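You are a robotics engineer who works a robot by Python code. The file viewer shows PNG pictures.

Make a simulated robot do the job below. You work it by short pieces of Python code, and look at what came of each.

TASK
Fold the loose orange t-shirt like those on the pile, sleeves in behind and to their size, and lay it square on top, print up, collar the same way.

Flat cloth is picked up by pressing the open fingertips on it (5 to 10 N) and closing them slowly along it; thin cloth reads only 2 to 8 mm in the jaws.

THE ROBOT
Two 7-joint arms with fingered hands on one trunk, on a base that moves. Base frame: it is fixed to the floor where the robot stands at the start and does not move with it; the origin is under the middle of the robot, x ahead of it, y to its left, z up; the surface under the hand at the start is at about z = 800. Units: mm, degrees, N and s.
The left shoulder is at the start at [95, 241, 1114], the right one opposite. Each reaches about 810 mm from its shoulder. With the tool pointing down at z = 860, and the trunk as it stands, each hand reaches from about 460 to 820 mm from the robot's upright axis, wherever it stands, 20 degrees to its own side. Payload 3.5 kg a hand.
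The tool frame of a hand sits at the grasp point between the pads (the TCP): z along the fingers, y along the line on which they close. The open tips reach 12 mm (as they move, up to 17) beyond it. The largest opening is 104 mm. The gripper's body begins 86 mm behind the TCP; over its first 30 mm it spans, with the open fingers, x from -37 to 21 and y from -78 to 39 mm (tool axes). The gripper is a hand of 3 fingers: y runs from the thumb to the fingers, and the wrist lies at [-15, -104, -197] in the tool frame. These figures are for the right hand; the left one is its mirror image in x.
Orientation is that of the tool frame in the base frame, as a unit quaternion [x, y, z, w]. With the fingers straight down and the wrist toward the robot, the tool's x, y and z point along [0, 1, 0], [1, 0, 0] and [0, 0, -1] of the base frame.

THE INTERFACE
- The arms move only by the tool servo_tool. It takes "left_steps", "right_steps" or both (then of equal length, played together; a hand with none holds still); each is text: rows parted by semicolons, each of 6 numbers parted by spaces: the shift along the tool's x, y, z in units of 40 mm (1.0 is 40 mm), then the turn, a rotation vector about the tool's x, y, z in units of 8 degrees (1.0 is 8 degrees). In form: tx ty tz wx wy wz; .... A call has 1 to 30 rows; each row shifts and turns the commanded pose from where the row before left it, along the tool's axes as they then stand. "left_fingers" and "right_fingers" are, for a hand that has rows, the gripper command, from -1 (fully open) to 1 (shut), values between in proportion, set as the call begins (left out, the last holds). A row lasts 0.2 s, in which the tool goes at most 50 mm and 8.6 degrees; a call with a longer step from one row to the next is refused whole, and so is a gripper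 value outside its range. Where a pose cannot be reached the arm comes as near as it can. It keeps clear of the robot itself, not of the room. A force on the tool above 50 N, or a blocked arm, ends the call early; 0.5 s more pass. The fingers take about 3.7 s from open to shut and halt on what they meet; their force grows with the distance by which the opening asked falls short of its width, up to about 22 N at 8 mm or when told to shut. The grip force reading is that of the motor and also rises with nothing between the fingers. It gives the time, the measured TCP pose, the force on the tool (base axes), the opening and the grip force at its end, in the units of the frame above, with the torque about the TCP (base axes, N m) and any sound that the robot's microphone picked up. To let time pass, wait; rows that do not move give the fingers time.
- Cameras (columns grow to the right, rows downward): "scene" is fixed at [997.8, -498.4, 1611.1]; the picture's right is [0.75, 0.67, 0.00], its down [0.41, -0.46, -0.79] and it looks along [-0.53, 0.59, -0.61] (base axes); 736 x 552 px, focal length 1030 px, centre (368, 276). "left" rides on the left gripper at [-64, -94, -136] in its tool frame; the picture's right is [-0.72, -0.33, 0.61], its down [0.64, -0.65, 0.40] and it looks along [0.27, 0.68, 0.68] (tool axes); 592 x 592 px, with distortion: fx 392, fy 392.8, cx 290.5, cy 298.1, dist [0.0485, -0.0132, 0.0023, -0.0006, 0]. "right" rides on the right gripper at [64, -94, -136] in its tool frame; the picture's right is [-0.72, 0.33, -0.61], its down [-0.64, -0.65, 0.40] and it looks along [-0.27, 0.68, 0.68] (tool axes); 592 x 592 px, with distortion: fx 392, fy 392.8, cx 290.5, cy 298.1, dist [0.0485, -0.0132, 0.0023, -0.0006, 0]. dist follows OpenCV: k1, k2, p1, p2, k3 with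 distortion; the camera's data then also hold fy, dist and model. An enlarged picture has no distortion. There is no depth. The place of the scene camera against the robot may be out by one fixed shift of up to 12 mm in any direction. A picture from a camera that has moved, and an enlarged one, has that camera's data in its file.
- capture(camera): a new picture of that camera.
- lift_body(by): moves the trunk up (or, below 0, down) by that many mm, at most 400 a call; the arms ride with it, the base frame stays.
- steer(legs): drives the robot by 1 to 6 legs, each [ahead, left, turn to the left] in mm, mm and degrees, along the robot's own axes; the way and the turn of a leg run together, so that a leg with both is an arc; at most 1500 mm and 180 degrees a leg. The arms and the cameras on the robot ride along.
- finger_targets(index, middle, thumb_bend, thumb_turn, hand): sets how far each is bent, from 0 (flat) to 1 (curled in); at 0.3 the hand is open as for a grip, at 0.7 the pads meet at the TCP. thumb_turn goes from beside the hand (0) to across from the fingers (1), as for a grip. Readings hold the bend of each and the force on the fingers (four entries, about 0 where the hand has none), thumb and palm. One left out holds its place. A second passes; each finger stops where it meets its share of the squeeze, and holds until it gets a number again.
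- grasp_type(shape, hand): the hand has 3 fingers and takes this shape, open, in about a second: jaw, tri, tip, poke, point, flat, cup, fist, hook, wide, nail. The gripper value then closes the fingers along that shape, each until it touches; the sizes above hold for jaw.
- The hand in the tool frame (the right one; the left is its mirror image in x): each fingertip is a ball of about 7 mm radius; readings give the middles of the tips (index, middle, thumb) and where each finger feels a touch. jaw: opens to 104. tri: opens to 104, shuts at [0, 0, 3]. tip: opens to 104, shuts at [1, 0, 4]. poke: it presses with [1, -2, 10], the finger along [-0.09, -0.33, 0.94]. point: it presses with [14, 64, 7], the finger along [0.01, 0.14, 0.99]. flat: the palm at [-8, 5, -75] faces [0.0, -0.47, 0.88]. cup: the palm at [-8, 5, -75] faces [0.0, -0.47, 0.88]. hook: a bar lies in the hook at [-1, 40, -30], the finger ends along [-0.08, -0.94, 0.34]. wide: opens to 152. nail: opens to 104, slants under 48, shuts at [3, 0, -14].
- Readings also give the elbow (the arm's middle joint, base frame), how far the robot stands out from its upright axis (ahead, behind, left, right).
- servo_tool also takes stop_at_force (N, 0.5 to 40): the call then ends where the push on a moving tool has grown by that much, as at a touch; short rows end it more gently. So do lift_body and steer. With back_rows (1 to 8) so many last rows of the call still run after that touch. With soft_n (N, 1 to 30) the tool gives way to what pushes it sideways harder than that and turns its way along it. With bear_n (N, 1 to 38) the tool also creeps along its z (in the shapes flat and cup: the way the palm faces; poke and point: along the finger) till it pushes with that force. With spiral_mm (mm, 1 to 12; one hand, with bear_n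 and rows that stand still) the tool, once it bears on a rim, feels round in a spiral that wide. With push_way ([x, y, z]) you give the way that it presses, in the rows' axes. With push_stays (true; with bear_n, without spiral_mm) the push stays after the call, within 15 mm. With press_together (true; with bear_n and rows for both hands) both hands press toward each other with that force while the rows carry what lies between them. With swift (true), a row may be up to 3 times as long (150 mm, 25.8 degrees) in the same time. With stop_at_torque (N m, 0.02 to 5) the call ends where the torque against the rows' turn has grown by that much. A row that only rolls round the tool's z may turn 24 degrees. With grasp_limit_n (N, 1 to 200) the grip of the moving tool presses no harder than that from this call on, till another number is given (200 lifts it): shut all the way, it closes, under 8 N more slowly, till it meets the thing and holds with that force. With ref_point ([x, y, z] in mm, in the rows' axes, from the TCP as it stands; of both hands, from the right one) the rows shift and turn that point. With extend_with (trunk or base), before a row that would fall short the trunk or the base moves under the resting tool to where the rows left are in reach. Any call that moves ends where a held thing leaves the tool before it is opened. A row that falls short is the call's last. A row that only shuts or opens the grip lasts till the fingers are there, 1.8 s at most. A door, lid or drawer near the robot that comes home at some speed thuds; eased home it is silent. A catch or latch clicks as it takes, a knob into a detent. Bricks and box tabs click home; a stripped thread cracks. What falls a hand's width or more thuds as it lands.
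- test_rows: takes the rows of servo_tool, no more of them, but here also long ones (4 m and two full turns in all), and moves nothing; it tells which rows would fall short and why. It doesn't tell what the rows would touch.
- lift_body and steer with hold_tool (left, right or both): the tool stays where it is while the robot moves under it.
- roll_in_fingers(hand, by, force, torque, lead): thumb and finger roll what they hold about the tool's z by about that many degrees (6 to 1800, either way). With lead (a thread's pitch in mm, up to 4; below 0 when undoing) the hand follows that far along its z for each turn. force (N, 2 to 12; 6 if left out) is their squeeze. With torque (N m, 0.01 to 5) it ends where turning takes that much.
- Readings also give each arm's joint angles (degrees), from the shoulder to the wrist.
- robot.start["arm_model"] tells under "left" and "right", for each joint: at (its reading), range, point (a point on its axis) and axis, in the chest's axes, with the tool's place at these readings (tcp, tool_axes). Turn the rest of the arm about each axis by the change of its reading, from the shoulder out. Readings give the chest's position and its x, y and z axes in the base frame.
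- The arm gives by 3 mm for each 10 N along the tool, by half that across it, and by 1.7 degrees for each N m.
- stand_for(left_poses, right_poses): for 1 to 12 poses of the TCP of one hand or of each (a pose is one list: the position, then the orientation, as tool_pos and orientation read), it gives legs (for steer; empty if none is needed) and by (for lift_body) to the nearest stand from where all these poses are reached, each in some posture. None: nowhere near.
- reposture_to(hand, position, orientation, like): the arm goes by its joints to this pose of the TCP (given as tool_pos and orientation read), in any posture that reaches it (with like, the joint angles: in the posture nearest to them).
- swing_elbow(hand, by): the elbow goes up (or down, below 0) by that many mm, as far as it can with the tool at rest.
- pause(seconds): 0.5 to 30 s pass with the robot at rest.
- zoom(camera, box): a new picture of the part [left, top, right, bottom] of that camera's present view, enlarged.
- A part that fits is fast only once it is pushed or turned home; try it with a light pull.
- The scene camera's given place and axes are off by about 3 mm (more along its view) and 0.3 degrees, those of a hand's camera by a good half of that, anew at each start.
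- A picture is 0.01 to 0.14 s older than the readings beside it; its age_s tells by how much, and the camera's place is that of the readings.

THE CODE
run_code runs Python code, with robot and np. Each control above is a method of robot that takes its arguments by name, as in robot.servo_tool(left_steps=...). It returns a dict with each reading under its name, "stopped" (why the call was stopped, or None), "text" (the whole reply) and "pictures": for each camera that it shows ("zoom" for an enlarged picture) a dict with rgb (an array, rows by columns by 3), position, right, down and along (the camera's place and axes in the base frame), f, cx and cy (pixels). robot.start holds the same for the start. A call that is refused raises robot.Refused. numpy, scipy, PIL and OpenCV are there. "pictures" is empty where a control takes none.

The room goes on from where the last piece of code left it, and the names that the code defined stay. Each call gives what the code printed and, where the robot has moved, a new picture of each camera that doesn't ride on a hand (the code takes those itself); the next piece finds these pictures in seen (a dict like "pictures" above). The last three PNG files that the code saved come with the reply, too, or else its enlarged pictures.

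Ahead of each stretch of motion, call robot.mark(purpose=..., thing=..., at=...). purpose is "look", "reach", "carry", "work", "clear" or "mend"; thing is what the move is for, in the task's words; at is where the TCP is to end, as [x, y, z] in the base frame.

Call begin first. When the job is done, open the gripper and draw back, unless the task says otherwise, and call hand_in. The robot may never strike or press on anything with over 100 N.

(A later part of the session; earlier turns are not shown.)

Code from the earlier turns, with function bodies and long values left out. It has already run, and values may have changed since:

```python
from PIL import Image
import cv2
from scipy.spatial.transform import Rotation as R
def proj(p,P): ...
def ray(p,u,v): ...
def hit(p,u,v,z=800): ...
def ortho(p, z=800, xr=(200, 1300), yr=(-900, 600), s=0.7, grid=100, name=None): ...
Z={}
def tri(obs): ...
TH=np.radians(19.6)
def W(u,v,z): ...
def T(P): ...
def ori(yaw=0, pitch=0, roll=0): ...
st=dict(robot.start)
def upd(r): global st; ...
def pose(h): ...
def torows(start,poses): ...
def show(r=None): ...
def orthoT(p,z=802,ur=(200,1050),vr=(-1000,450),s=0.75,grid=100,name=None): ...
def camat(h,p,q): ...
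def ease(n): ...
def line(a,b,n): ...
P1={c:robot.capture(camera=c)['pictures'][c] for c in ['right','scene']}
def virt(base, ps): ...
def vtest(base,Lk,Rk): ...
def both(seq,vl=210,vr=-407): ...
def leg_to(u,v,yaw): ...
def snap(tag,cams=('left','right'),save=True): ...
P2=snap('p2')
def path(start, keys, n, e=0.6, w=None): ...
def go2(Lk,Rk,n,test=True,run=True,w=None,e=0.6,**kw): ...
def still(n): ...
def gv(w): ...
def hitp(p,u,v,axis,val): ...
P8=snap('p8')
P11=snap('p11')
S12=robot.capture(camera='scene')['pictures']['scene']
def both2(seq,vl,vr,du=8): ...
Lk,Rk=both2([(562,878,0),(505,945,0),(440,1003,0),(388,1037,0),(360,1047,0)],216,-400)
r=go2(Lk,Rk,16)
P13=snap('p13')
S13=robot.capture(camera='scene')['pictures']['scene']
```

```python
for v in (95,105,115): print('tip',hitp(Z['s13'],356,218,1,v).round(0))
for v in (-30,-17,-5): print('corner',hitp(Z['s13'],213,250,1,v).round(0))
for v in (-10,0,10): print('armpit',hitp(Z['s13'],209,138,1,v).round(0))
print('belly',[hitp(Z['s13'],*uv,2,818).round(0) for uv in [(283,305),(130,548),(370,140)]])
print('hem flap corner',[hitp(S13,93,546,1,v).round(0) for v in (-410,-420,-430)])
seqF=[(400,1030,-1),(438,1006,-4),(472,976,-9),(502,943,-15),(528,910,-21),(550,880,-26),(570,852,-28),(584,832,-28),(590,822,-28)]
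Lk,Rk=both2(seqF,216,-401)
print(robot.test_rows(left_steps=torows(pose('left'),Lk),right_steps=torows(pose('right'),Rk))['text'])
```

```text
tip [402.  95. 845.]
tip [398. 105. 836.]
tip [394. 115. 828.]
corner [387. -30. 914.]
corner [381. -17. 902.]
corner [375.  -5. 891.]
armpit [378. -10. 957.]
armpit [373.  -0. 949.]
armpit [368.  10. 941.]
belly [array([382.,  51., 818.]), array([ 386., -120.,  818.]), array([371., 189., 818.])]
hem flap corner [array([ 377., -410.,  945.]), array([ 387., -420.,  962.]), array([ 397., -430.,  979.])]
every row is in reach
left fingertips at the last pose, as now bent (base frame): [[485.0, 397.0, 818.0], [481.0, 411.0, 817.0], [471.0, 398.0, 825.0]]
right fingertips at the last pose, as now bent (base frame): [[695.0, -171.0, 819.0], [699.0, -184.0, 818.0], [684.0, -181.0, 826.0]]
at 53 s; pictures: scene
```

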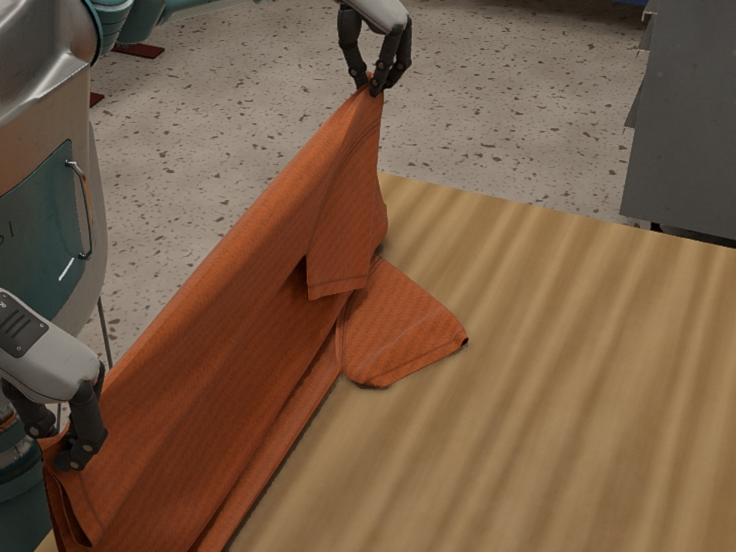

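```python
seqF=[(388,1021,-1),(428,1000,-4),(464,970,-9)]
Lk,Rk=both2(seqF,216,-401)
robot.mark(purpose='work',thing='fold the far side and sleeve of the t-shirt in behind',at=W(590,216,822).round(0).tolist())
r=robot.servo_tool(left_steps=torows(pose('left'),Lk),right_steps=torows(pose('right'),Rk));show(r)
Z['s14']=robot.zoom(camera='scene',box=[240,160,540,420])['pictures']['zoom']
```

```text
t 54.7 stopped: None
left uvz [464.9 217.  971.1] ypr [ 0.1 -9.   0.2] F(uvz) [ 0.6 -1.6 -0.5] w 0.0 g 21.7 q [72.2, 54.6, -36.7, 108.8, 62.0, -100.1, 36.9] elb [ 200.  378. 1041.]
right uvz [ 471.8 -400.1  969.8] ypr [ 0.3 -9.3  0.1] F(uvz) [ 0.2  0.9 -0.7] w 0.0 g 22.1 q [107.0, 61.8, -83.6, 107.1, 75.9, -80.0, 45.5] elb [ 189. -592. 1132.]
base [-72.  -94.8] -0.4 chest [   4.  -98. 1118.] out [600.0, 240.0, 550.0, 560.0] [-213.0, 541.0]
at 55 s; pictures: scene, 121_zoom.png
```

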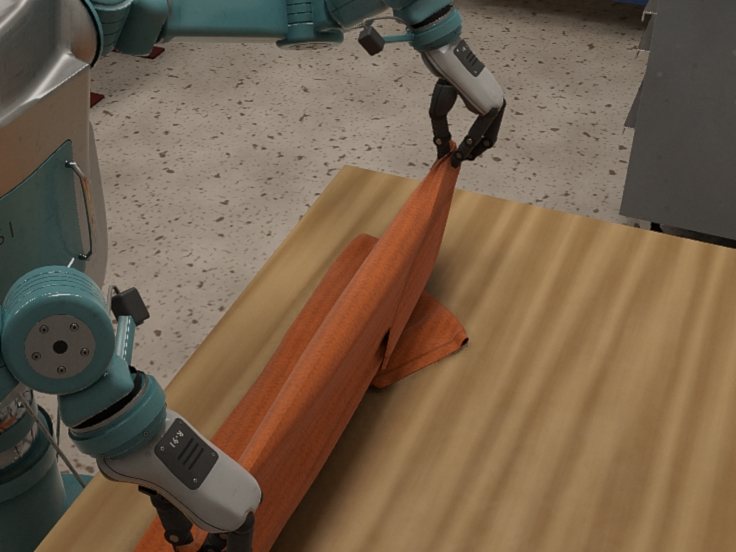

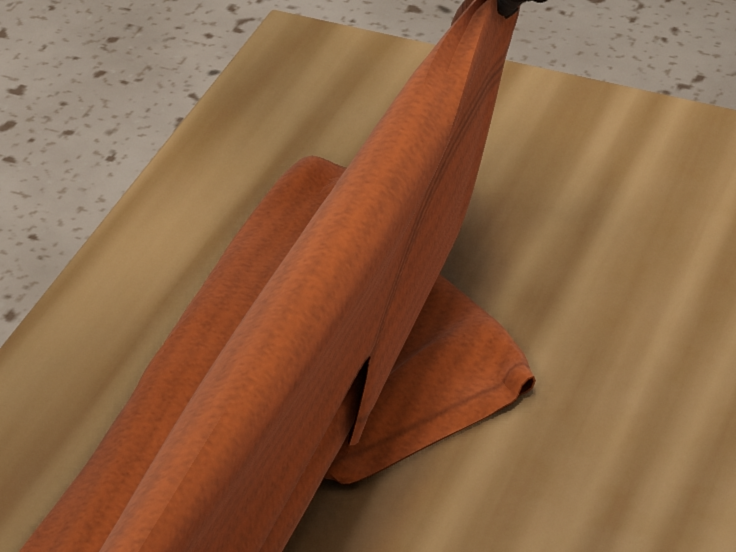

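```python
seqF=[(497,930,-17),(528,891,-26),(560,858,-29),(586,828,-29)]
r=go2(*both2(seqF,216,-401),9,e=0.4)
P15=snap('p15')
S15=robot.capture(camera='scene')['pictures']['scene']
orthoT(S15,z=812,ur=(200,800),vr=(-400,400),s=1.2,grid=50,name='o15.png');
```

```text
t 58.8 stopped: None
left uvz [585.5 215.2 826.8] ypr [  0.2 -28.9  -0. ] F(uvz) [ 0.6 -0.7 -1. ] w 0.0 g 22.1 q [86.3, 20.3, -50.5, 30.1, 52.9, -84.8, 3.9] elb [ 309.  225. 1053.]
right uvz [ 593.7 -401.   828.9] ypr [ -0.1 -28.8   0.1] F(uvz) [ 0.4  1.1 -0.4] w 0.0 g 21.7 q [95.6, 11.2, -85.7, 7.7, 86.7, -76.0, -3.6] elb [ 323. -370. 1082.]
base [-72.  -94.8] -0.4 chest [   4.  -98. 1118.] out [750.0, 240.0, 400.0, 360.0] [-213.0, 541.0]
at 60 s; pictures: scene, p15.png, o15.png
```

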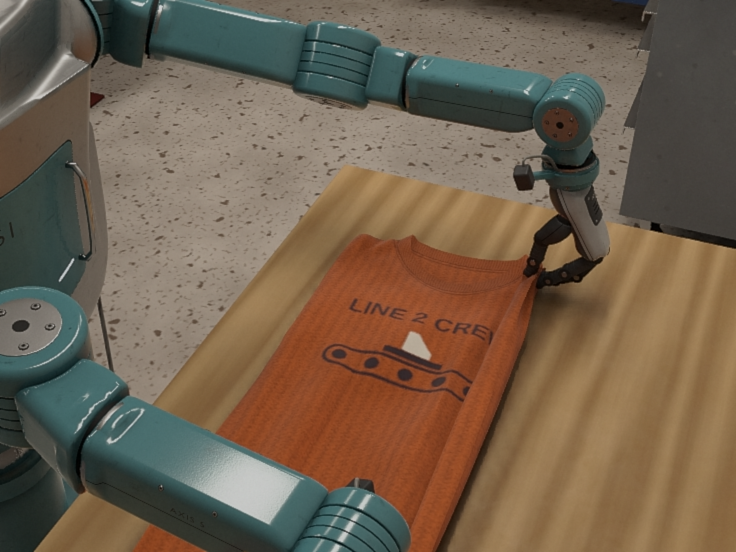

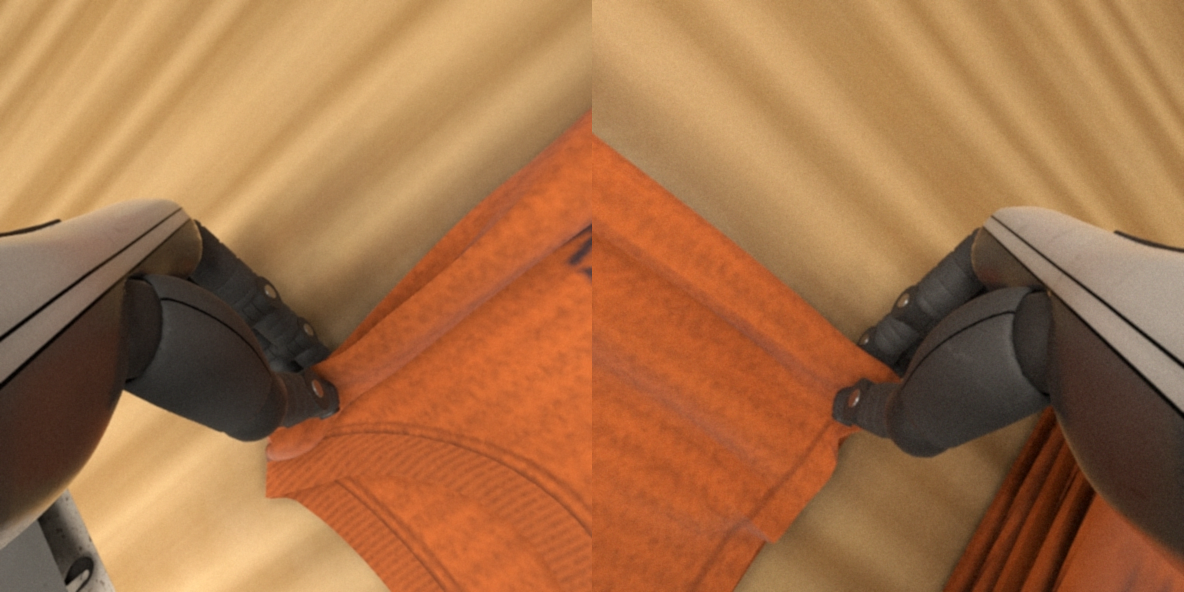

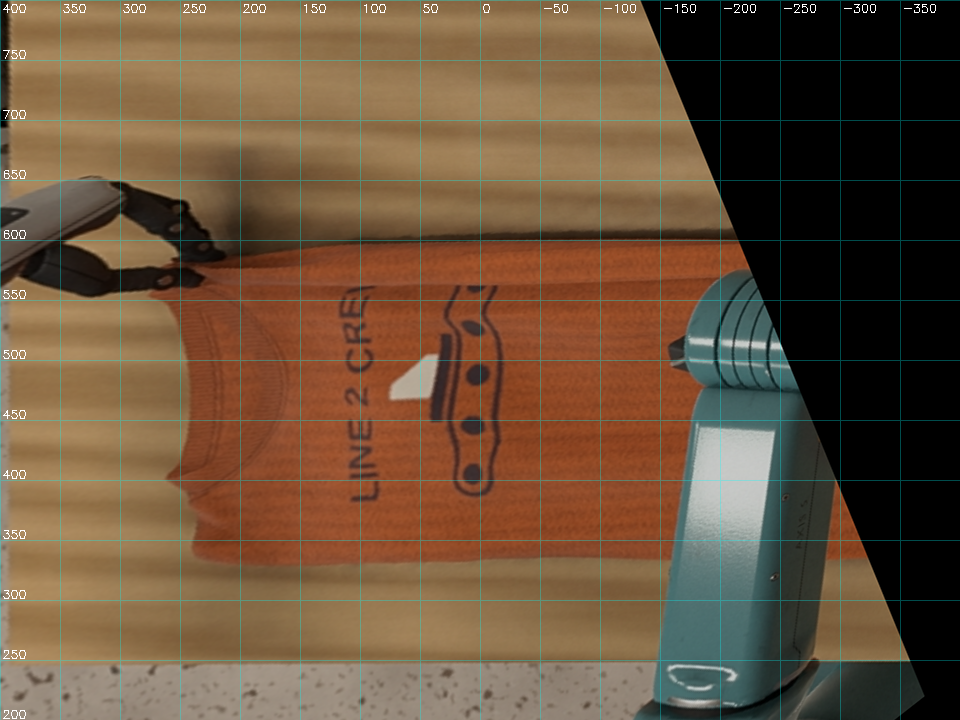

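```python
robot.mark(purpose='clear',thing='the far fold of the t-shirt',at=W(590,216,850).round(0).tolist())
r=go2(*both2([(590,834,-24),(596,848,-14)],216,-401),8,left_fingers=gv(72),right_fingers=gv(72),e=0.2)
Lk=[(W(590,212,890),ori(0,-6)),(W(470,170,960),ori(0,0))];Rk=[(W(598,-398,890),ori(0,-6)),(W(480,-380,990),ori(0,0))]
robot.mark(purpose='clear',thing='the far fold of the t-shirt',at=Lk[-1][0].round(0).tolist())
r=go2(Lk,Rk,7)
P16=snap('p16')
S16=robot.capture(camera='scene')['pictures']['scene']
orthoT(S16,z=812,ur=(200,800),vr=(-400,400),s=1.2,grid=50,name='o16.png');
a=orthoT(P16['left'],z=810,ur=(300,800),vr=(-150,350),s=1.2,grid=50);b=orthoT(P16['right'],z=810,ur=(300,800),vr=(-600,-100),s=1.2,grid=50)
Image.fromarray(np.hstack([a,b])).save('o16b.png')
```

```text
t 61.8 stopped: None
left uvz [595.2 215.6 848.5] ypr [ -0.4 -14.4  -0.1] F(uvz) [-0.  -0.4 -1.3] w 72.1 g 0.1 q [76.9, 32.9, -47.0, 61.2, 51.0, -81.0, 16.2] elb [ 273.  287. 1019.]
right uvz [ 605.4 -401.3  847.7] ypr [ -0.1 -14.2   0.2] F(uvz) [ 0.1  0.1 -0.5] w 72.1 g 0.0 q [96.4, 35.6, -89.4, 57.1, 78.6, -64.1, 24.0] elb [ 284. -492. 1089.]
base [-72.  -94.8] -0.4 chest [   4.  -98. 1118.] out [760.0, 240.0, 460.0, 450.0] [-213.0, 541.0]
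t 63.7 stopped: None
left uvz [470.5 170.2 959.2] ypr [0.3 0.3 0.1] F(uvz) [0.4 0.4 0. ] w 72.1 g 0.1 q [68.9, 53.0, -39.9, 118.8, 52.3, -94.6, 46.8] elb [ 201.  371. 1026.]
right uvz [ 479.2 -380.7  989.3] ypr [ 0.   0.4 -0.3] F(uvz) [ 0.3 -0.  -0.1] w 72.1 g 0.0 q [109.7, 62.9, -85.5, 114.7, 68.1, -76.0, 53.7] elb [ 183. -595. 1139.]
base [-72.  -94.8] -0.4 chest [   4.  -98. 1119.] out [620.0, 240.0, 550.0, 560.0] [-213.0, 541.0]
at 64 s; pictures: scene, p16.png, o16.png, o16b.png
```

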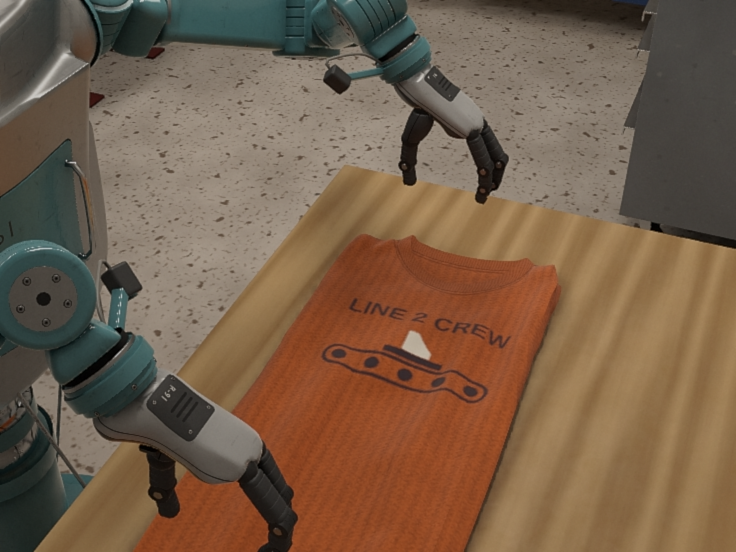

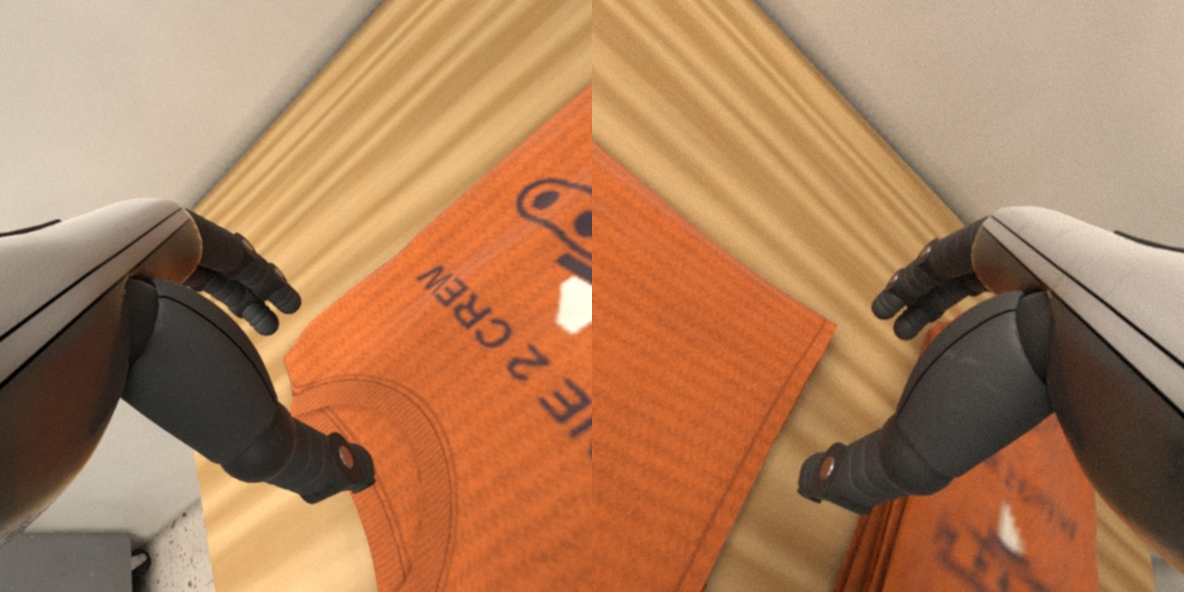

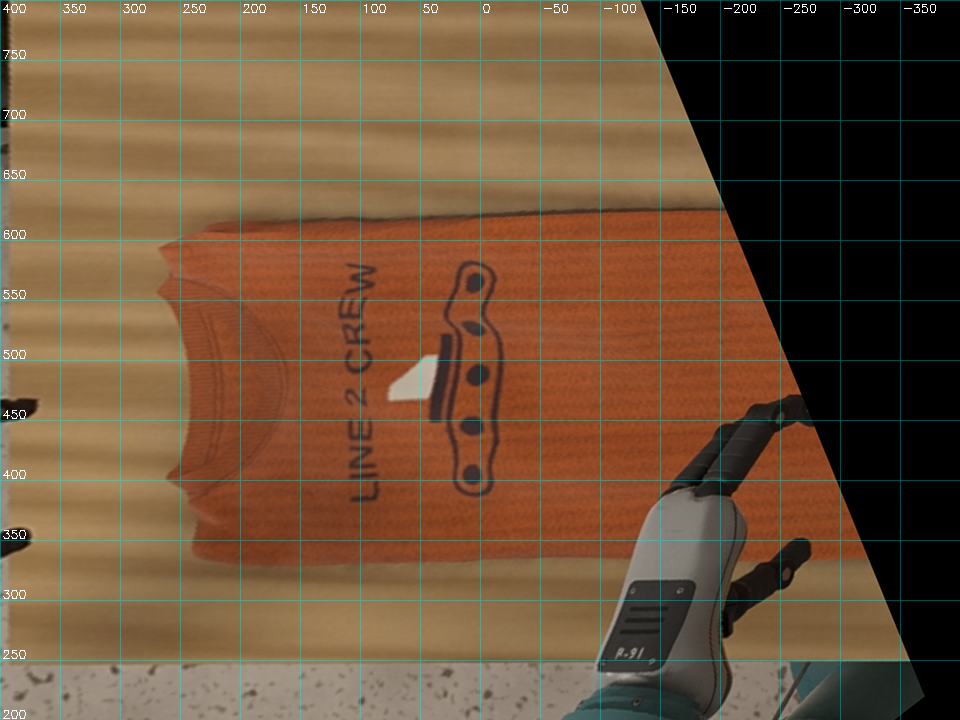

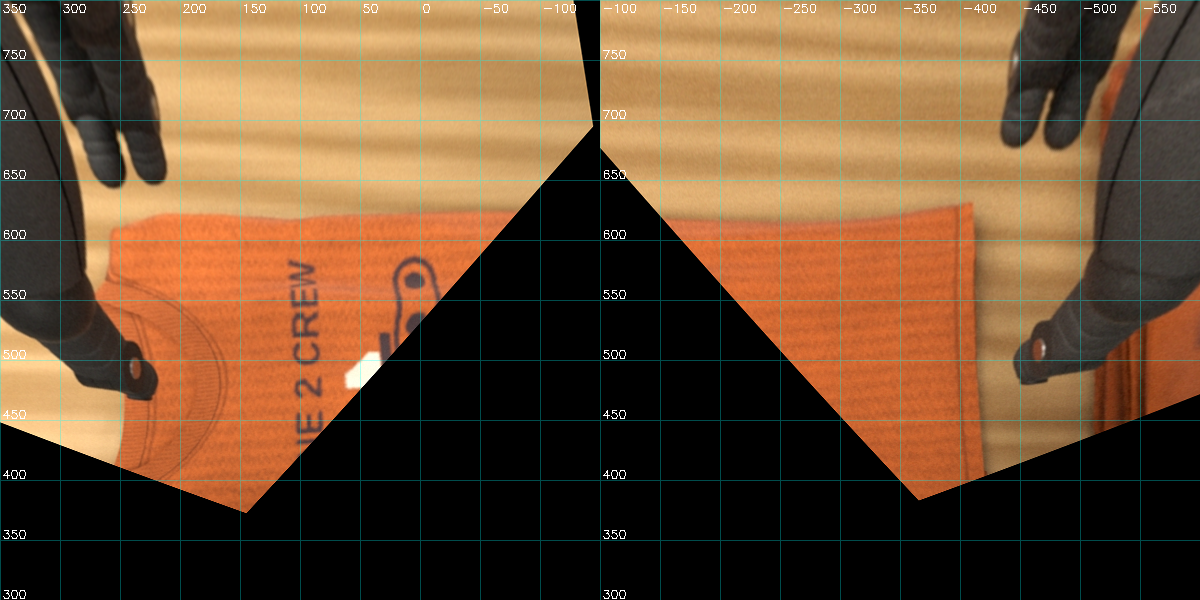

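```python
from scipy.optimize import least_squares
AM=robot.start['arm_model']
def fk(h,q):
    m=AM[h];p=np.array(m['tcp'],float);Rm=np.array(m['tool_axes']).T;el=np.array(m['point'][3],float);wr=np.array(m['point'][5],float)
    for i in range(6,-1,-1):
        a=np.array(m['axis'][i]);a=a/np.linalg.norm(a);o=np.array(m['point'][i]);r=R.from_rotvec(a*np.radians(q[i]-m['at'][i])).as_matrix()
        p=o+r@(p-o);Rm=r@Rm
        if i<3: el=o+r@(el-o)
        if i<5: wr=o+r@(wr-o)
    return p,Rm,el,wr
CA=np.array(robot.start['chest axes']).T;CP=np.array(robot.start['chest position'])-[-0.5,2.7,0]
def chest(base,dz=0):
    rb=R.from_euler('z',base[2]+np.degrees(TH),degrees=True).as_matrix()
    return W(base[0],base[1],dz)+rb@CP,rb@CA
b=st['robot x, y, heading'];bt=(*T([b[0],b[1],0])[:2],b[2]-np.degrees(TH))
for h in ['left','right']:
    cp,cr=chest(bt);p,Rm,el,wr=fk(h,st[h+'_joint angles']);print(T(cp+cr@p).round(0),T(pose(h)[0]).round(0))
def ik(h,base,ps,q0=None,dz=0):
    cp,cr=chest(base,dz);pt=cr.T@(ps[0]-cp);Rt=cr.T@ps[1].as_matrix();rg=np.array(AM[h]['range'])
    q0=np.array(st[h+'_joint angles'] if q0 is None else q0,float)
    def f(q):
        p,Rm,_,_=fk(h,q);m=np.minimum(q-rg[:,0],rg[:,1]-q)
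        return np.r_[p-pt,np.degrees(R.from_matrix(Rt.T@Rm).as_rotvec())*4,(q-q0)*0.004,np.maximum(0,25-m)*0.05]
    s=least_squares(f,np.clip(q0,rg[:,0]+1,rg[:,1]-1),bounds=(rg[:,0],rg[:,1]),max_nfev=60)
    return s.x,np.linalg.norm(s.fun[:6]),np.minimum(s.x-rg[:,0],rg[:,1]-s.x).min()
for base in [(-40,-350,30),(-40,-400,35),(-50,-400,45),(-60,-450,45),(-60,-380,55),(-30,-450,25),(-20,-350,15)]:
    out=[]
    for h,u,v in [('left',360,-94),('right',596,-91)]:
        q=None
        for z in (815,1000,1150):
            q,e,m=ik(h,base,(W(u,v,z),ori(90)),q);out.append((round(e),round(m)))
            if z==815: out.append(q.round(0).astype(int).tolist())
    print(base,out)
```

```text
[471. 169. 958.] [470. 170. 959.]
[ 478. -382.  988.] [ 479. -381.  989.]
(-40, -350, 30) [(0, 16), [110, -5, -118, 92, 82, -95, 156], (0, 18), (0, 10), (0, 39), [89, 16, -82, 45, 101, -53, -40], (0, 40), (9, 9)]
(-40, -400, 35) [(0, 19), [109, -4, -117, 88, 77, -94, 148], (0, 19), (0, 13), (0, 37), [89, 15, -80, 39, 100, -53, -40], (0, 39), (15, 9)]
(-50, -400, 45) [(0, 6), [100, -17, -109, 70, 68, -97, 134], (0, 6), (0, 2), (0, 57), [85, 36, -77, 59, 94, -52, -30], (0, 44), (0, 27)]
(-60, -450, 45) [(0, 11), [99, -12, -107, 67, 63, -96, 127], (0, 10), (0, 4), (0, 33), [87, 21, -73, 35, 96, -55, -41], (0, 35), (18, 9)]
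(-60, -380, 55) [(31, 0), [83, -23, -90, 67, 39, -104, 119], (31, 0), (41, 0), (0, 67), [80, 59, -76, 75, 97, -48, -27], (0, 43), (0, 25)]
(-30, -450, 25) [(0, 19), [112, 18, -121, 104, 74, -93, 153], (0, 23), (0, 11), (40, 9), [91, -14, -88, 11, 112, -48, -52], (36, 9), (62, 9)]
(-20, -350, 15) [(0, 0), [109, 17, -118, 114, 80, -100, 172], (0, 17), (0, 7), (19, 6), [91, -17, -90, 11, 115, -54, -58], (16, 6), (44, 7)]
at 64 s; pictures: none, as the robot has not moved
```

```python
views=[('P1',Z['r2']),('P2',P2['right']),('P8',P8['right']),('P13',P13['right']),('P0',Z['r1']),('P11',P11['right'])]
ims=[]
for n,p in views:
    im=orthoT(p,z=842,ur=(380,810),vr=(-850,-480),s=1.15,grid=50);cv2.putText(im,n,(180,480),0,0.7,(255,255,0),2);ims.append(im)
Image.fromarray(np.vstack([np.hstack(ims[:3]),np.hstack(ims[3:])])).save('pile.png')
def crop(p,box,k=4):
    a=p['rgb'][box[1]:box[3],box[0]:box[2]];return cv2.resize(a,None,fx=k,fy=k,interpolation=cv2.INTER_CUBIC)
Image.fromarray(np.hstack([crop(P8['right'],(280,400,470,590),3),crop(P2['right'],(165,170,355,360),3)])).save('crop.png')
```

```text
at 64 s; pictures: pile.png, crop.png
```

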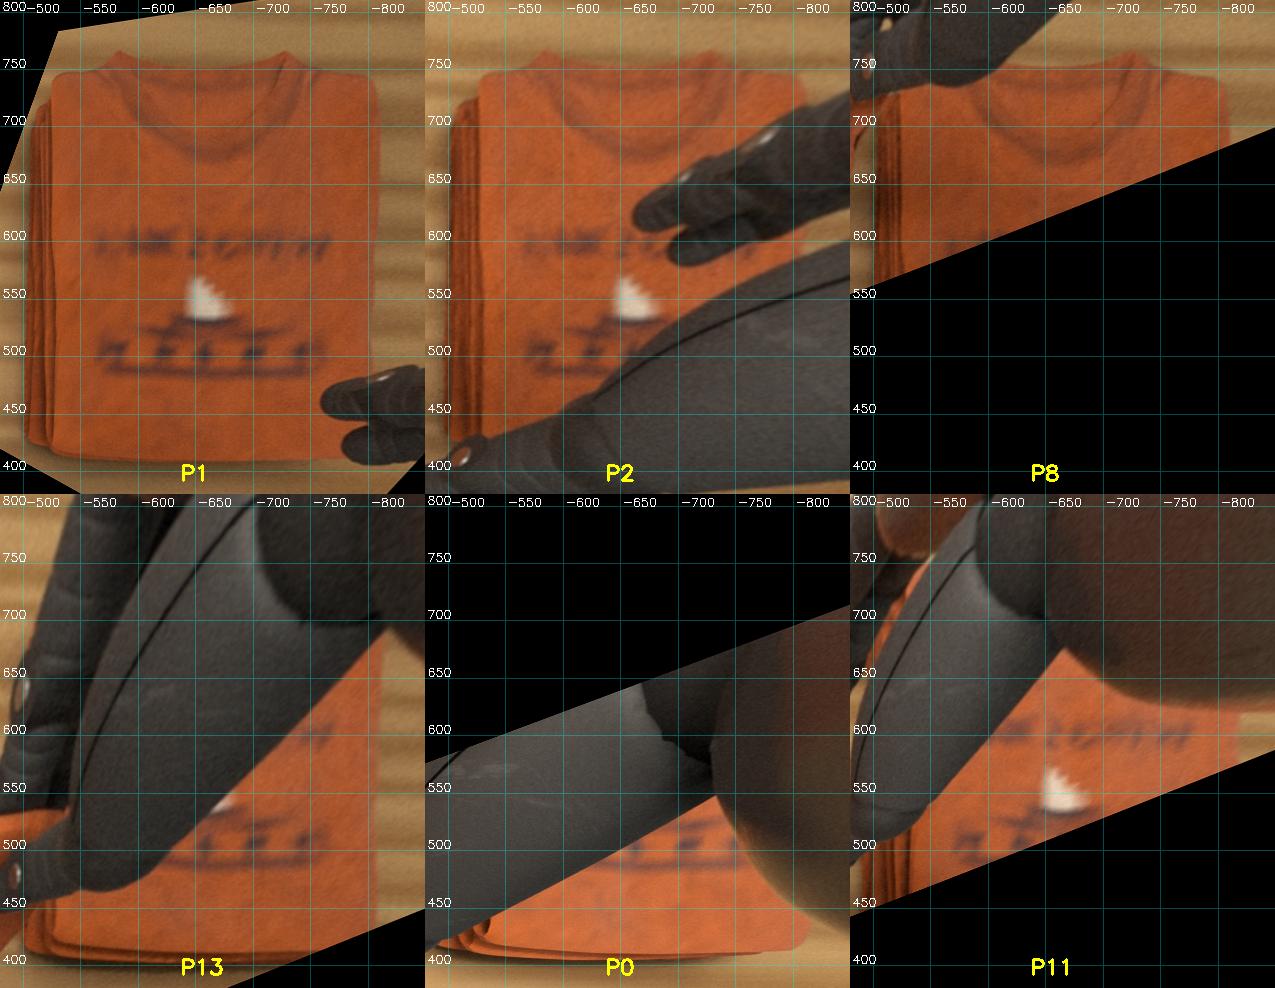

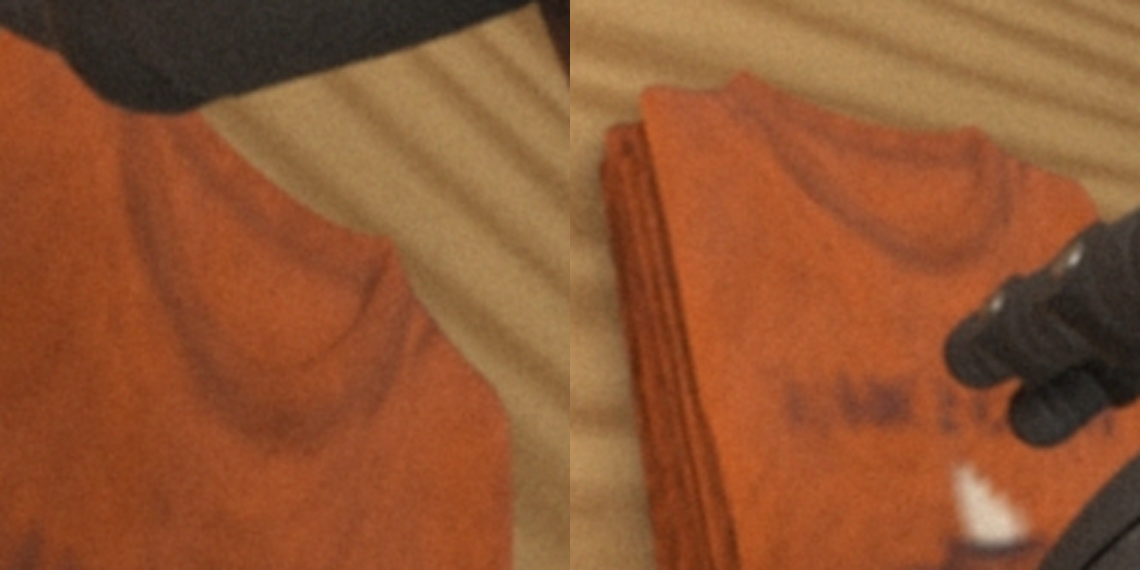

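```python
def vstart(base,h):
    b=st['robot x, y, heading'];pb=W(base[0],base[1],0);rb=R.from_euler('z',base[2]+np.degrees(TH),degrees=True)
    rn=R.from_euler('z',b[2],degrees=True);pn=np.array([b[0],b[1],0]);d=rb*rn.inv();p,q=pose(h)
    return pb+d.apply(p-pn),d*q
def pair(u,v,z,yaw,pitch,half=108):
    a=np.radians(yaw);l=np.array([-np.sin(a),np.cos(a)])*half
    return (W(u+l[0],v+l[1],z),ori(yaw,pitch)),(W(u-l[0],v-l[1],z),ori(yaw,pitch))
def pairs(seq,half=108):
    o=[pair(*s,half=half) for s in seq];return [a for a,b in o],[b for a,b in o]
for base in [(-45,-370,35),(-45,-400,40),(-45,-420,33),(-50,-350,42)]:
    Lk,Rk=pairs([(478,-98,900,90.7,0),(478,-98,820,90.7,0),(478,-98,950,90,5),(478,-100,1050,88,12),(478,-110,1130,85,20)])
    Lp=path(vstart(base,'left'),Lk[:1],8)+Lk[1:];Rp=path(vstart(base,'right'),Rk[:1],8)+Rk[1:]
    t=robot.test_rows(left_steps=torows(pose('left'),virt(base,Lp)),right_steps=torows(pose('right'),virt(base,Rp)))['text']
    print(base,[l for l in t.split('\n') if 'fingertips' not in l])
```

```text
(-45, -370, 35) ['every row is in reach']
(-45, -400, 40) ['every row is in reach']
(-45, -420, 33) ['every row is in reach']
(-50, -350, 42) ['left hand would fall short: row 12 (row 12: joint 2, 6 at its end (1 is at the shoulder); short by 60.0 mm and 6.0 degrees; no clear posture reaches the last pose from here; it does with the base -71.0 mm ahead and -71.0 to the left; it does with the tool turned by [-13.0, 7.0, 0.0] degrees about the base axes; with extend_with the robot looks for a place from which the rows are in reach)']
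at 64 s; pictures: scene
```

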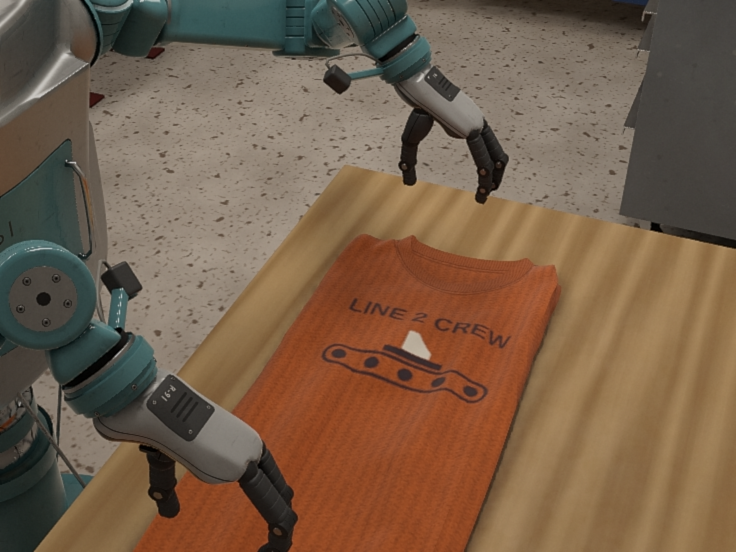

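```python
print('stand foot',[T(hit(P1['right'],*uv,20)).round(0) for uv in [(434,517),(470,517),(440,590)]],'board',[T(hit(P1['right'],*uv,z)).round(0) for uv in [(455,418),(556,590)] for z in (300,600,900)])
print('table end',T(hit(P1['right'],240,42,802)).round(0),T(hit(P2['right'],489,494,802)).round(0))
lg=leg_to(-45,-405,35);print(lg)
robot.mark(purpose='reach',thing='the t-shirt, both side edges at its middle',at=W(370,-99,900).round(0).tolist())
r=robot.steer(legs=[lg]);show(r)
P17=snap('p17')
S17=robot.capture(camera='scene')['pictures']['scene']
```

```text
stand foot [array([ -571., -1763.,    20.]), array([ -736., -1993.,    20.]), array([ -740., -1577.,    20.])] board [array([ -215., -1863.,   300.]), array([  -10., -1367.,   600.]), array([ 195., -870.,  900.]), array([ -950., -1862.,   300.]), array([ -503., -1366.,   600.]), array([ -56., -870.,  900.])]
table end [  994. -1041.   802.] [  261. -1045.   802.]
[-67.5, -309.0, 35.4]
t 66.1 stopped: None
left uvz [251.4 115.5 959.4] ypr [34.8  0.2  0.1] F(uvz) [-0.  -0.3  0.3] w 72.1 g 0.0 q [69.0, 52.9, -39.9, 118.6, 52.5, -94.7, 46.7] elb [ -83.  129. 1027.]
right uvz [ 569.9 -333.3  989.4] ypr [34.5  0.2 -0.2] F(uvz) [ 0.4 -0.3 -0.5] w 72.1 g 0.0 q [109.7, 62.7, -85.5, 114.5, 68.3, -76.1, 53.6] elb [ 448. -676. 1139.]
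base [ -40.8 -411.3] 34.5 chest [  19. -370. 1119.] out [620.0, 240.0, 550.0, 560.0] [-213.0, 541.0]
at 66 s; pictures: scene, p17.png
```

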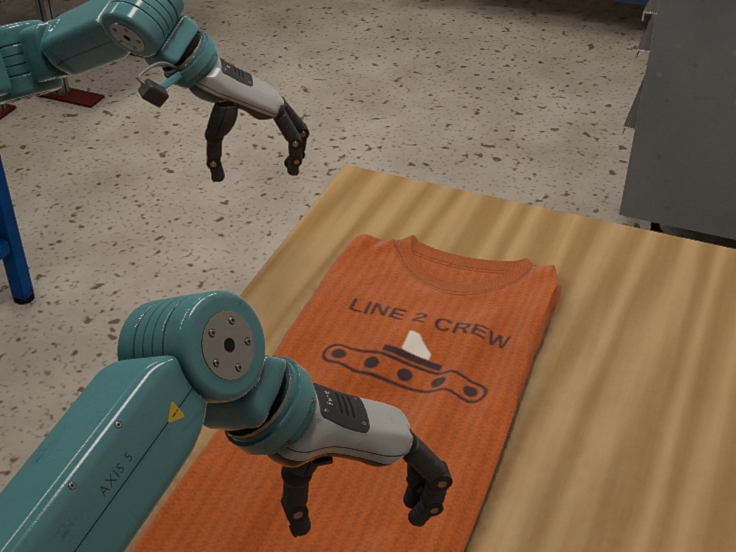

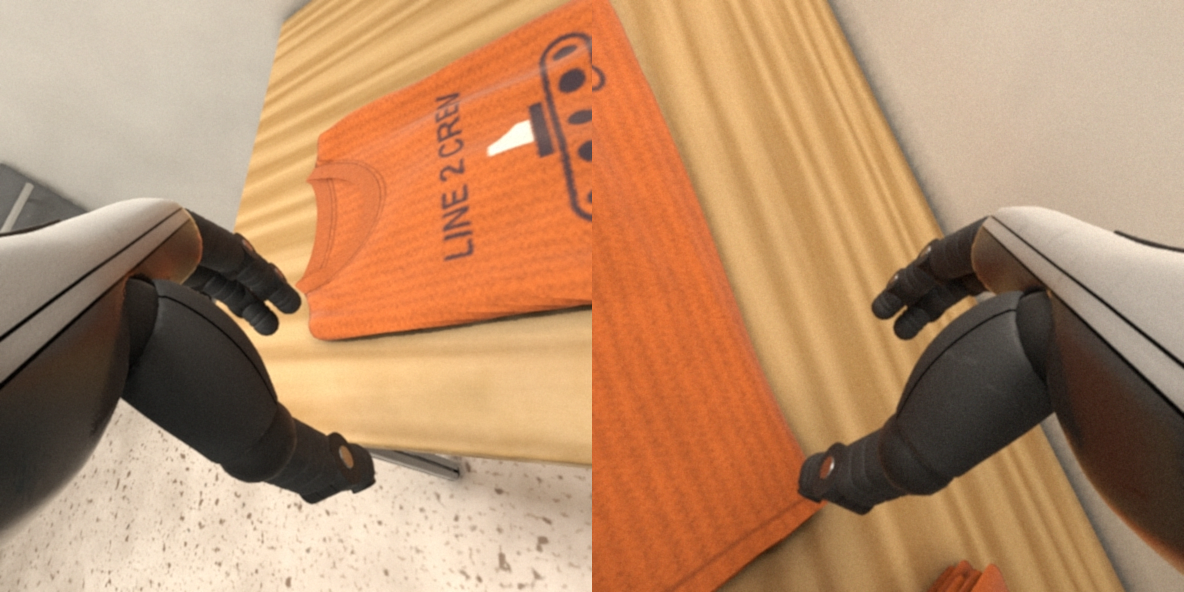

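```python
print('near edge',[T(hit(P17['left'],*uv,809)).round(0) for uv in [(325,338),(450,322),(590,300)]],'far edge',[T(hit(P17['right'],*uv,812)).round(0) for uv in [(18,0),(88,160),(140,305),(200,440)]])
print('shoulder near',T(hit(P17['left'],310,325,812)).round(0),'collar tips',T(hit(P17['left'],308,181,806)).round(0),T(hit(P17['left'],297,288,806)).round(0))
Lk,Rk=pairs([(478,-98,905,88,0),(478,-98,850,90.7,0)])
robot.mark(purpose='reach',thing='the t-shirt, both side edges at its middle',at=Lk[-1][0].round(0).tolist())
r=go2(Lk,Rk,12,w=[4,1])
P18=snap('p18')
```

```text
near edge [array([333., 217., 809.]), array([335., 102., 809.]), array([340.,  18., 809.])] far edge [array([611., 102., 812.]), array([617., -81., 812.]), array([ 613., -229.,  812.]), array([ 620., -354.,  812.])]
shoulder near [347. 234. 812.] collar tips [550. 273. 806.] [397. 264. 806.]
t 69.0 stopped: None
left uvz [370.5 -99.5 850.1] ypr [90.4  0.1  0.1] F(uvz) [-0.3 -0.1  0.1] w 72.1 g 0.2 q [103.2, 0.1, -104.4, 85.7, 69.5, -105.2, 141.2] elb [ 164.  -13. 1115.]
right uvz [585.8 -96.3 849.8] ypr [90.5  0.1 -0. ] F(uvz) [ 0.1 -0.3  0.1] w 72.1 g 0.1 q [90.8, 13.9, -77.6, 40.8, 96.9, -56.7, -36.9] elb [ 440. -428. 1063.]
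base [ -40.7 -411.8] 34.5 chest [  19. -370. 1119.] out [760.0, 240.0, 300.0, 360.0] [-213.0, 541.0]
at 69 s; pictures: scene, p18.png
```

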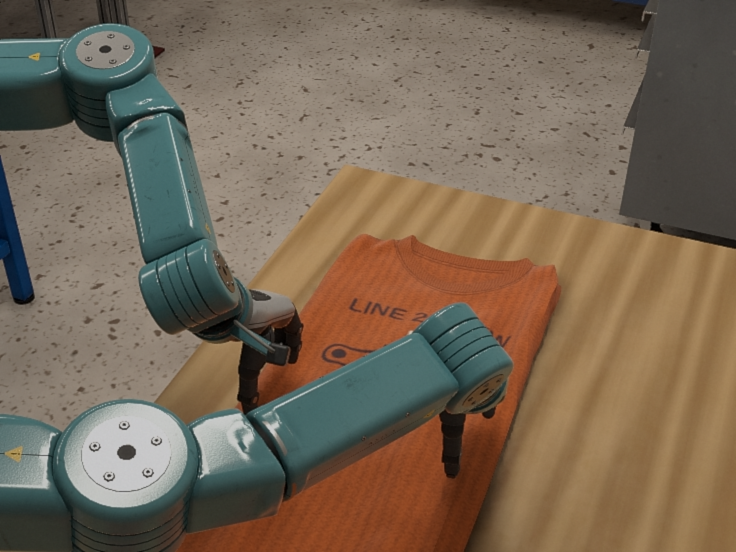

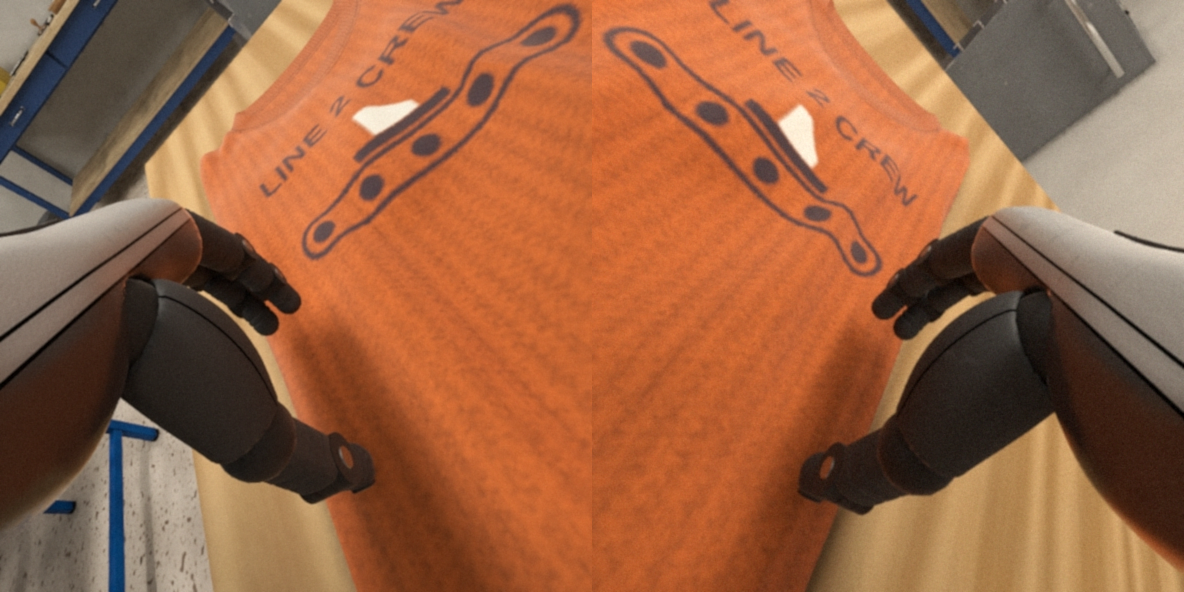

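```python
print('near edge',[T(hit(P18['left'],*uv,813)).round(0) for uv in [(218,220),(280,375),(340,540),(358,590)]])
print('far edge',[T(hit(P18['right'],*uv,813)).round(0) for uv in [(358,215),(292,385),(240,530),(213,590)]])
for n,l,r_ in [('d1',(324,236),(57,53)),('d2',(371,186),(119,112)),('d3',(426,145),(174,169)),('d4',(481,89),(225,213)),('d5',(540,37),(267,254))]:
    X,res=tri([(P18['left'],*l),(P18['right'],*r_)]);print(n,T(X).round(1),np.round(res[0],1))
```

```text
near edge [array([335., 118., 813.]), array([338., -62., 813.]), array([ 338., -151.,  813.]), array([ 337., -169.,  813.])]
far edge [array([612., 122., 813.]), array([615., -68., 813.]), array([ 618., -144.,  813.]), array([ 617., -166.,  813.])]
d1 [407.2  -2.8 818.6] 0.2
d2 [448.   -7.4 824.3] 1.6
d3 [485.8  -3.1 816.2] 0.9
d4 [523.9  -2.2 818. ] 1.3
d5 [561.1   1.4 813.7] 1.5
at 69 s; pictures: none, as the robot has not moved
```

```python
robot.mark(purpose='reach',thing='the t-shirt, pinch both layers at its middle',at=W(370,-99,815).round(0).tolist())
Lk,Rk=pairs([(477.5,-98,826,90.7,0)],half=107)
r=go2(Lk,Rk,3)
r=robot.servo_tool(left_steps=still(8),right_steps=still(8),bear_n=9);show(r)
if min(st['left_force'][2],st['right_force'][2])>7:
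    r=robot.servo_tool(left_steps=still(14),right_steps=still(14),bear_n=9,left_fingers=1,right_fingers=1);show(r)
print(st['left_fingertips'],st['right_fingertips'])
P19=snap('p19')
```

```text
t 69.9 stopped: None
left uvz [370.2 -99.2 825.7] ypr [91.  -0.4 -0.1] F(uvz) [-0.2 -0.6  0.4] w 72.1 g 0.0 q [100.4, -0.2, -105.7, 84.4, 67.5, -103.4, 142.0] elb [ 165.  -14. 1099.]
right uvz [584.7 -96.6 826.1] ypr [91.   0.2 -0. ] F(uvz) [0.5 0.1 0.3] w 72.1 g 0.0 q [88.4, 12.8, -76.9, 38.5, 96.8, -55.3, -39.8] elb [ 436. -425. 1051.]
base [ -40.7 -411.8] 34.5 chest [  19. -370. 1119.] out [750.0, 240.0, 300.0, 350.0] [-213.0, 541.0]
t 71.9 stopped: None
left uvz [370.2 -99.3 814.9] ypr [91.1  0.1 -0.2] F(uvz) [-0.5 -0.8 10.2] w 73.4 g 0.0 q [99.0, -0.8, -106.5, 83.3, 66.2, -102.8, 142.2] elb [ 165.  -17. 1092.]
right uvz [584.3 -96.6 813.9] ypr [90.8  0.2 -0.2] F(uvz) [ 0.5 -1.2  8.5] w 72.8 g 0.1 q [87.2, 11.5, -76.2, 35.8, 96.7, -54.5, -41.9] elb [ 431. -420. 1045.]
base [ -40.7 -411.8] 34.5 chest [  18. -371. 1120.] out [750.0, 240.0, 300.0, 340.0] [-213.0, 541.0]
t 78.5 stopped: None
left uvz [370.2 -99.9 815.3] ypr [91.1 -0.4 -0.2] F(uvz) [-0.7 -1.8  9.3] w 0.0 g 22.4 q [99.0, -0.4, -106.1, 83.5, 66.2, -102.6, 142.1] elb [ 164.  -16. 1091.]
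right uvz [583.9 -95.7 815. ] ypr [91.  -0.1 -0.1] F(uvz) [-1.1 -0.7  8.9] w 0.0 g 21.8 q [87.4, 11.0, -76.1, 35.1, 96.6, -54.9, -42.1] elb [ 430. -417. 1046.]
base [ -40.7 -411.8] 34.5 chest [  17. -371. 1120.] out [740.0, 240.0, 300.0, 340.0] [-213.0, 541.0]
[[-6.0, 3.1, 3.8], [9.4, 5.6, 4.0], [1.3, -15.3, 3.5]] [[6.2, 0.6, 3.3], [-12.6, 0.5, 4.3], [-2.0, -17.2, 4.3]]
at 79 s; pictures: scene, p19.png
```

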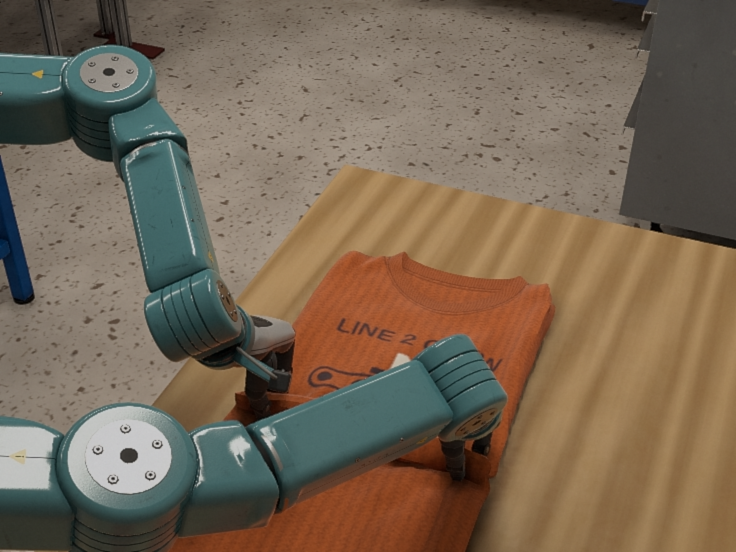

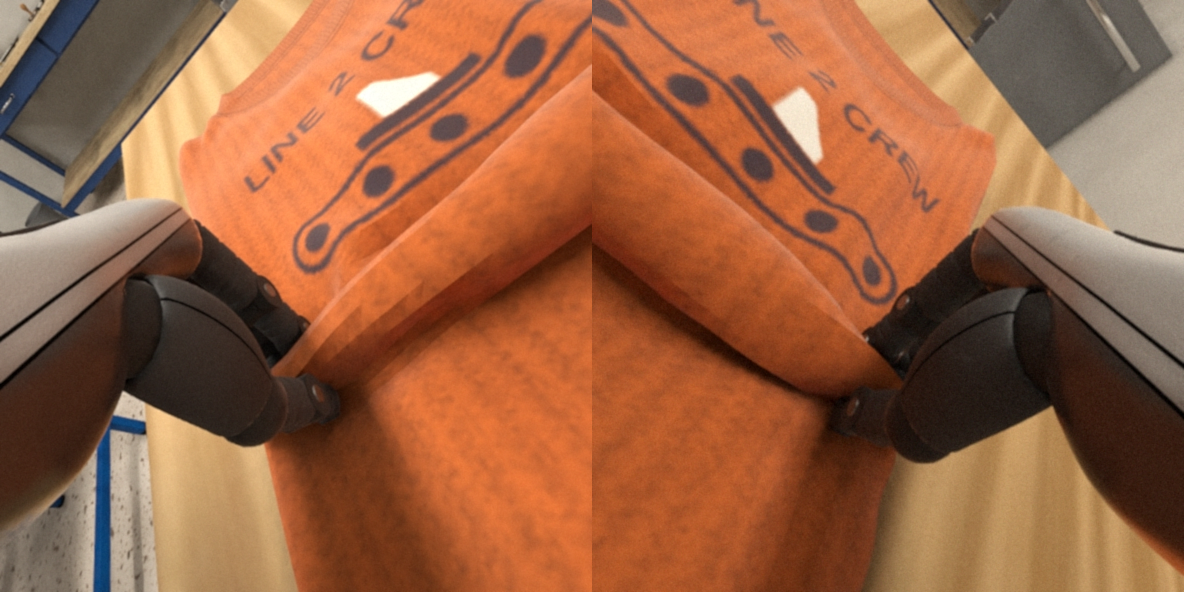

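```python
z=robot.zoom(camera='scene',box=[410,410,540,510])
z=robot.zoom(camera='scene',box=[200,350,330,450])
```

```text
at 79 s; pictures: 159_zoom.png, 160_zoom.png
```

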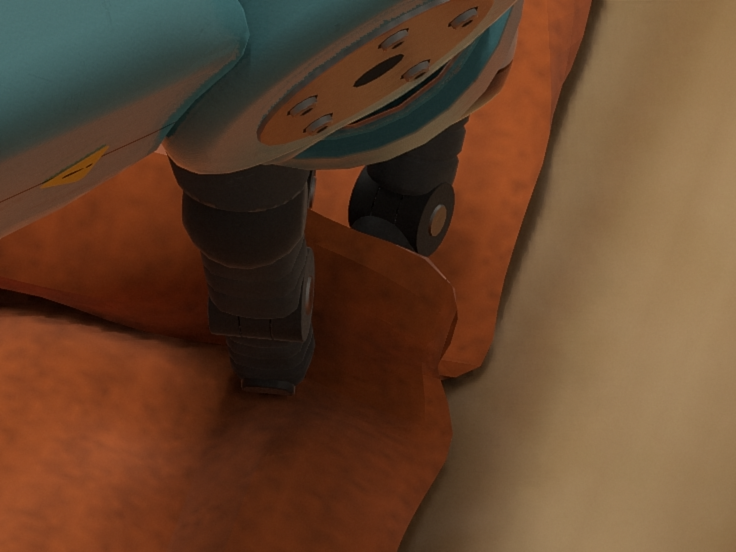

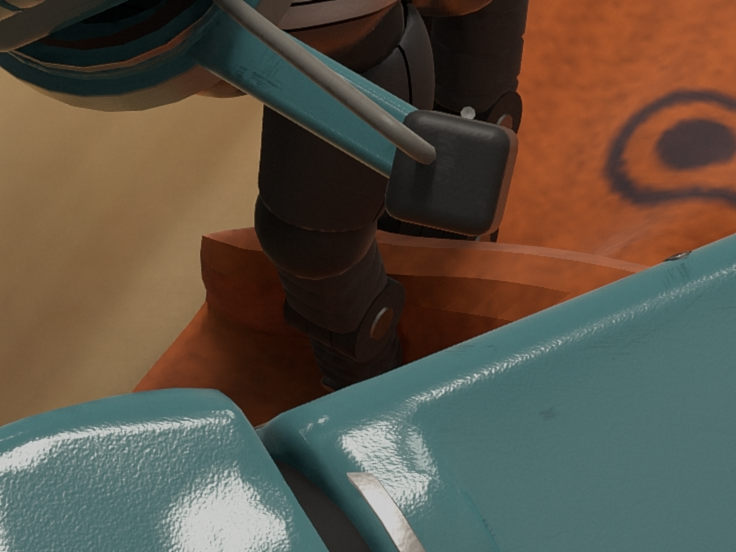

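```python
Lk,Rk=pairs([(477,-98,900,90.7,0),(477,-99,1000,90.5,6),(476,-102,1070,90,13),(474,-106,1125,89,19)],half=108)
robot.mark(purpose='work',thing='fold the t-shirt in half by lifting its middle',at=Lk[-1][0].round(0).tolist())
r=go2(Lk,Rk,18)
P20=snap('p20')
```

```text
t 82.6 stopped: None
left uvz [ 366.8 -104.2 1120.8] ypr [88.7 19.   0.3] F(uvz) [-0.1  0.6 -0.2] w 0.0 g 22.0 q [143.8, -9.7, -108.0, 77.7, 92.4, -115.1, 124.0] elb [ 127.  -98. 1305.]
right uvz [ 582.6 -109.6 1118.4] ypr [89.1 18.9  0. ] F(uvz) [ 0.1  0.2 -0.7] w 0.0 g 22.0 q [107.1, 26.0, -64.4, 58.4, 100.6, -64.3, -23.7] elb [ 464. -490. 1154.]
base [ -40.7 -411.8] 34.5 chest [  19. -370. 1120.] out [720.0, 240.0, 300.0, 420.0] [-213.0, 541.0]
at 83 s; pictures: scene, p20.png
```

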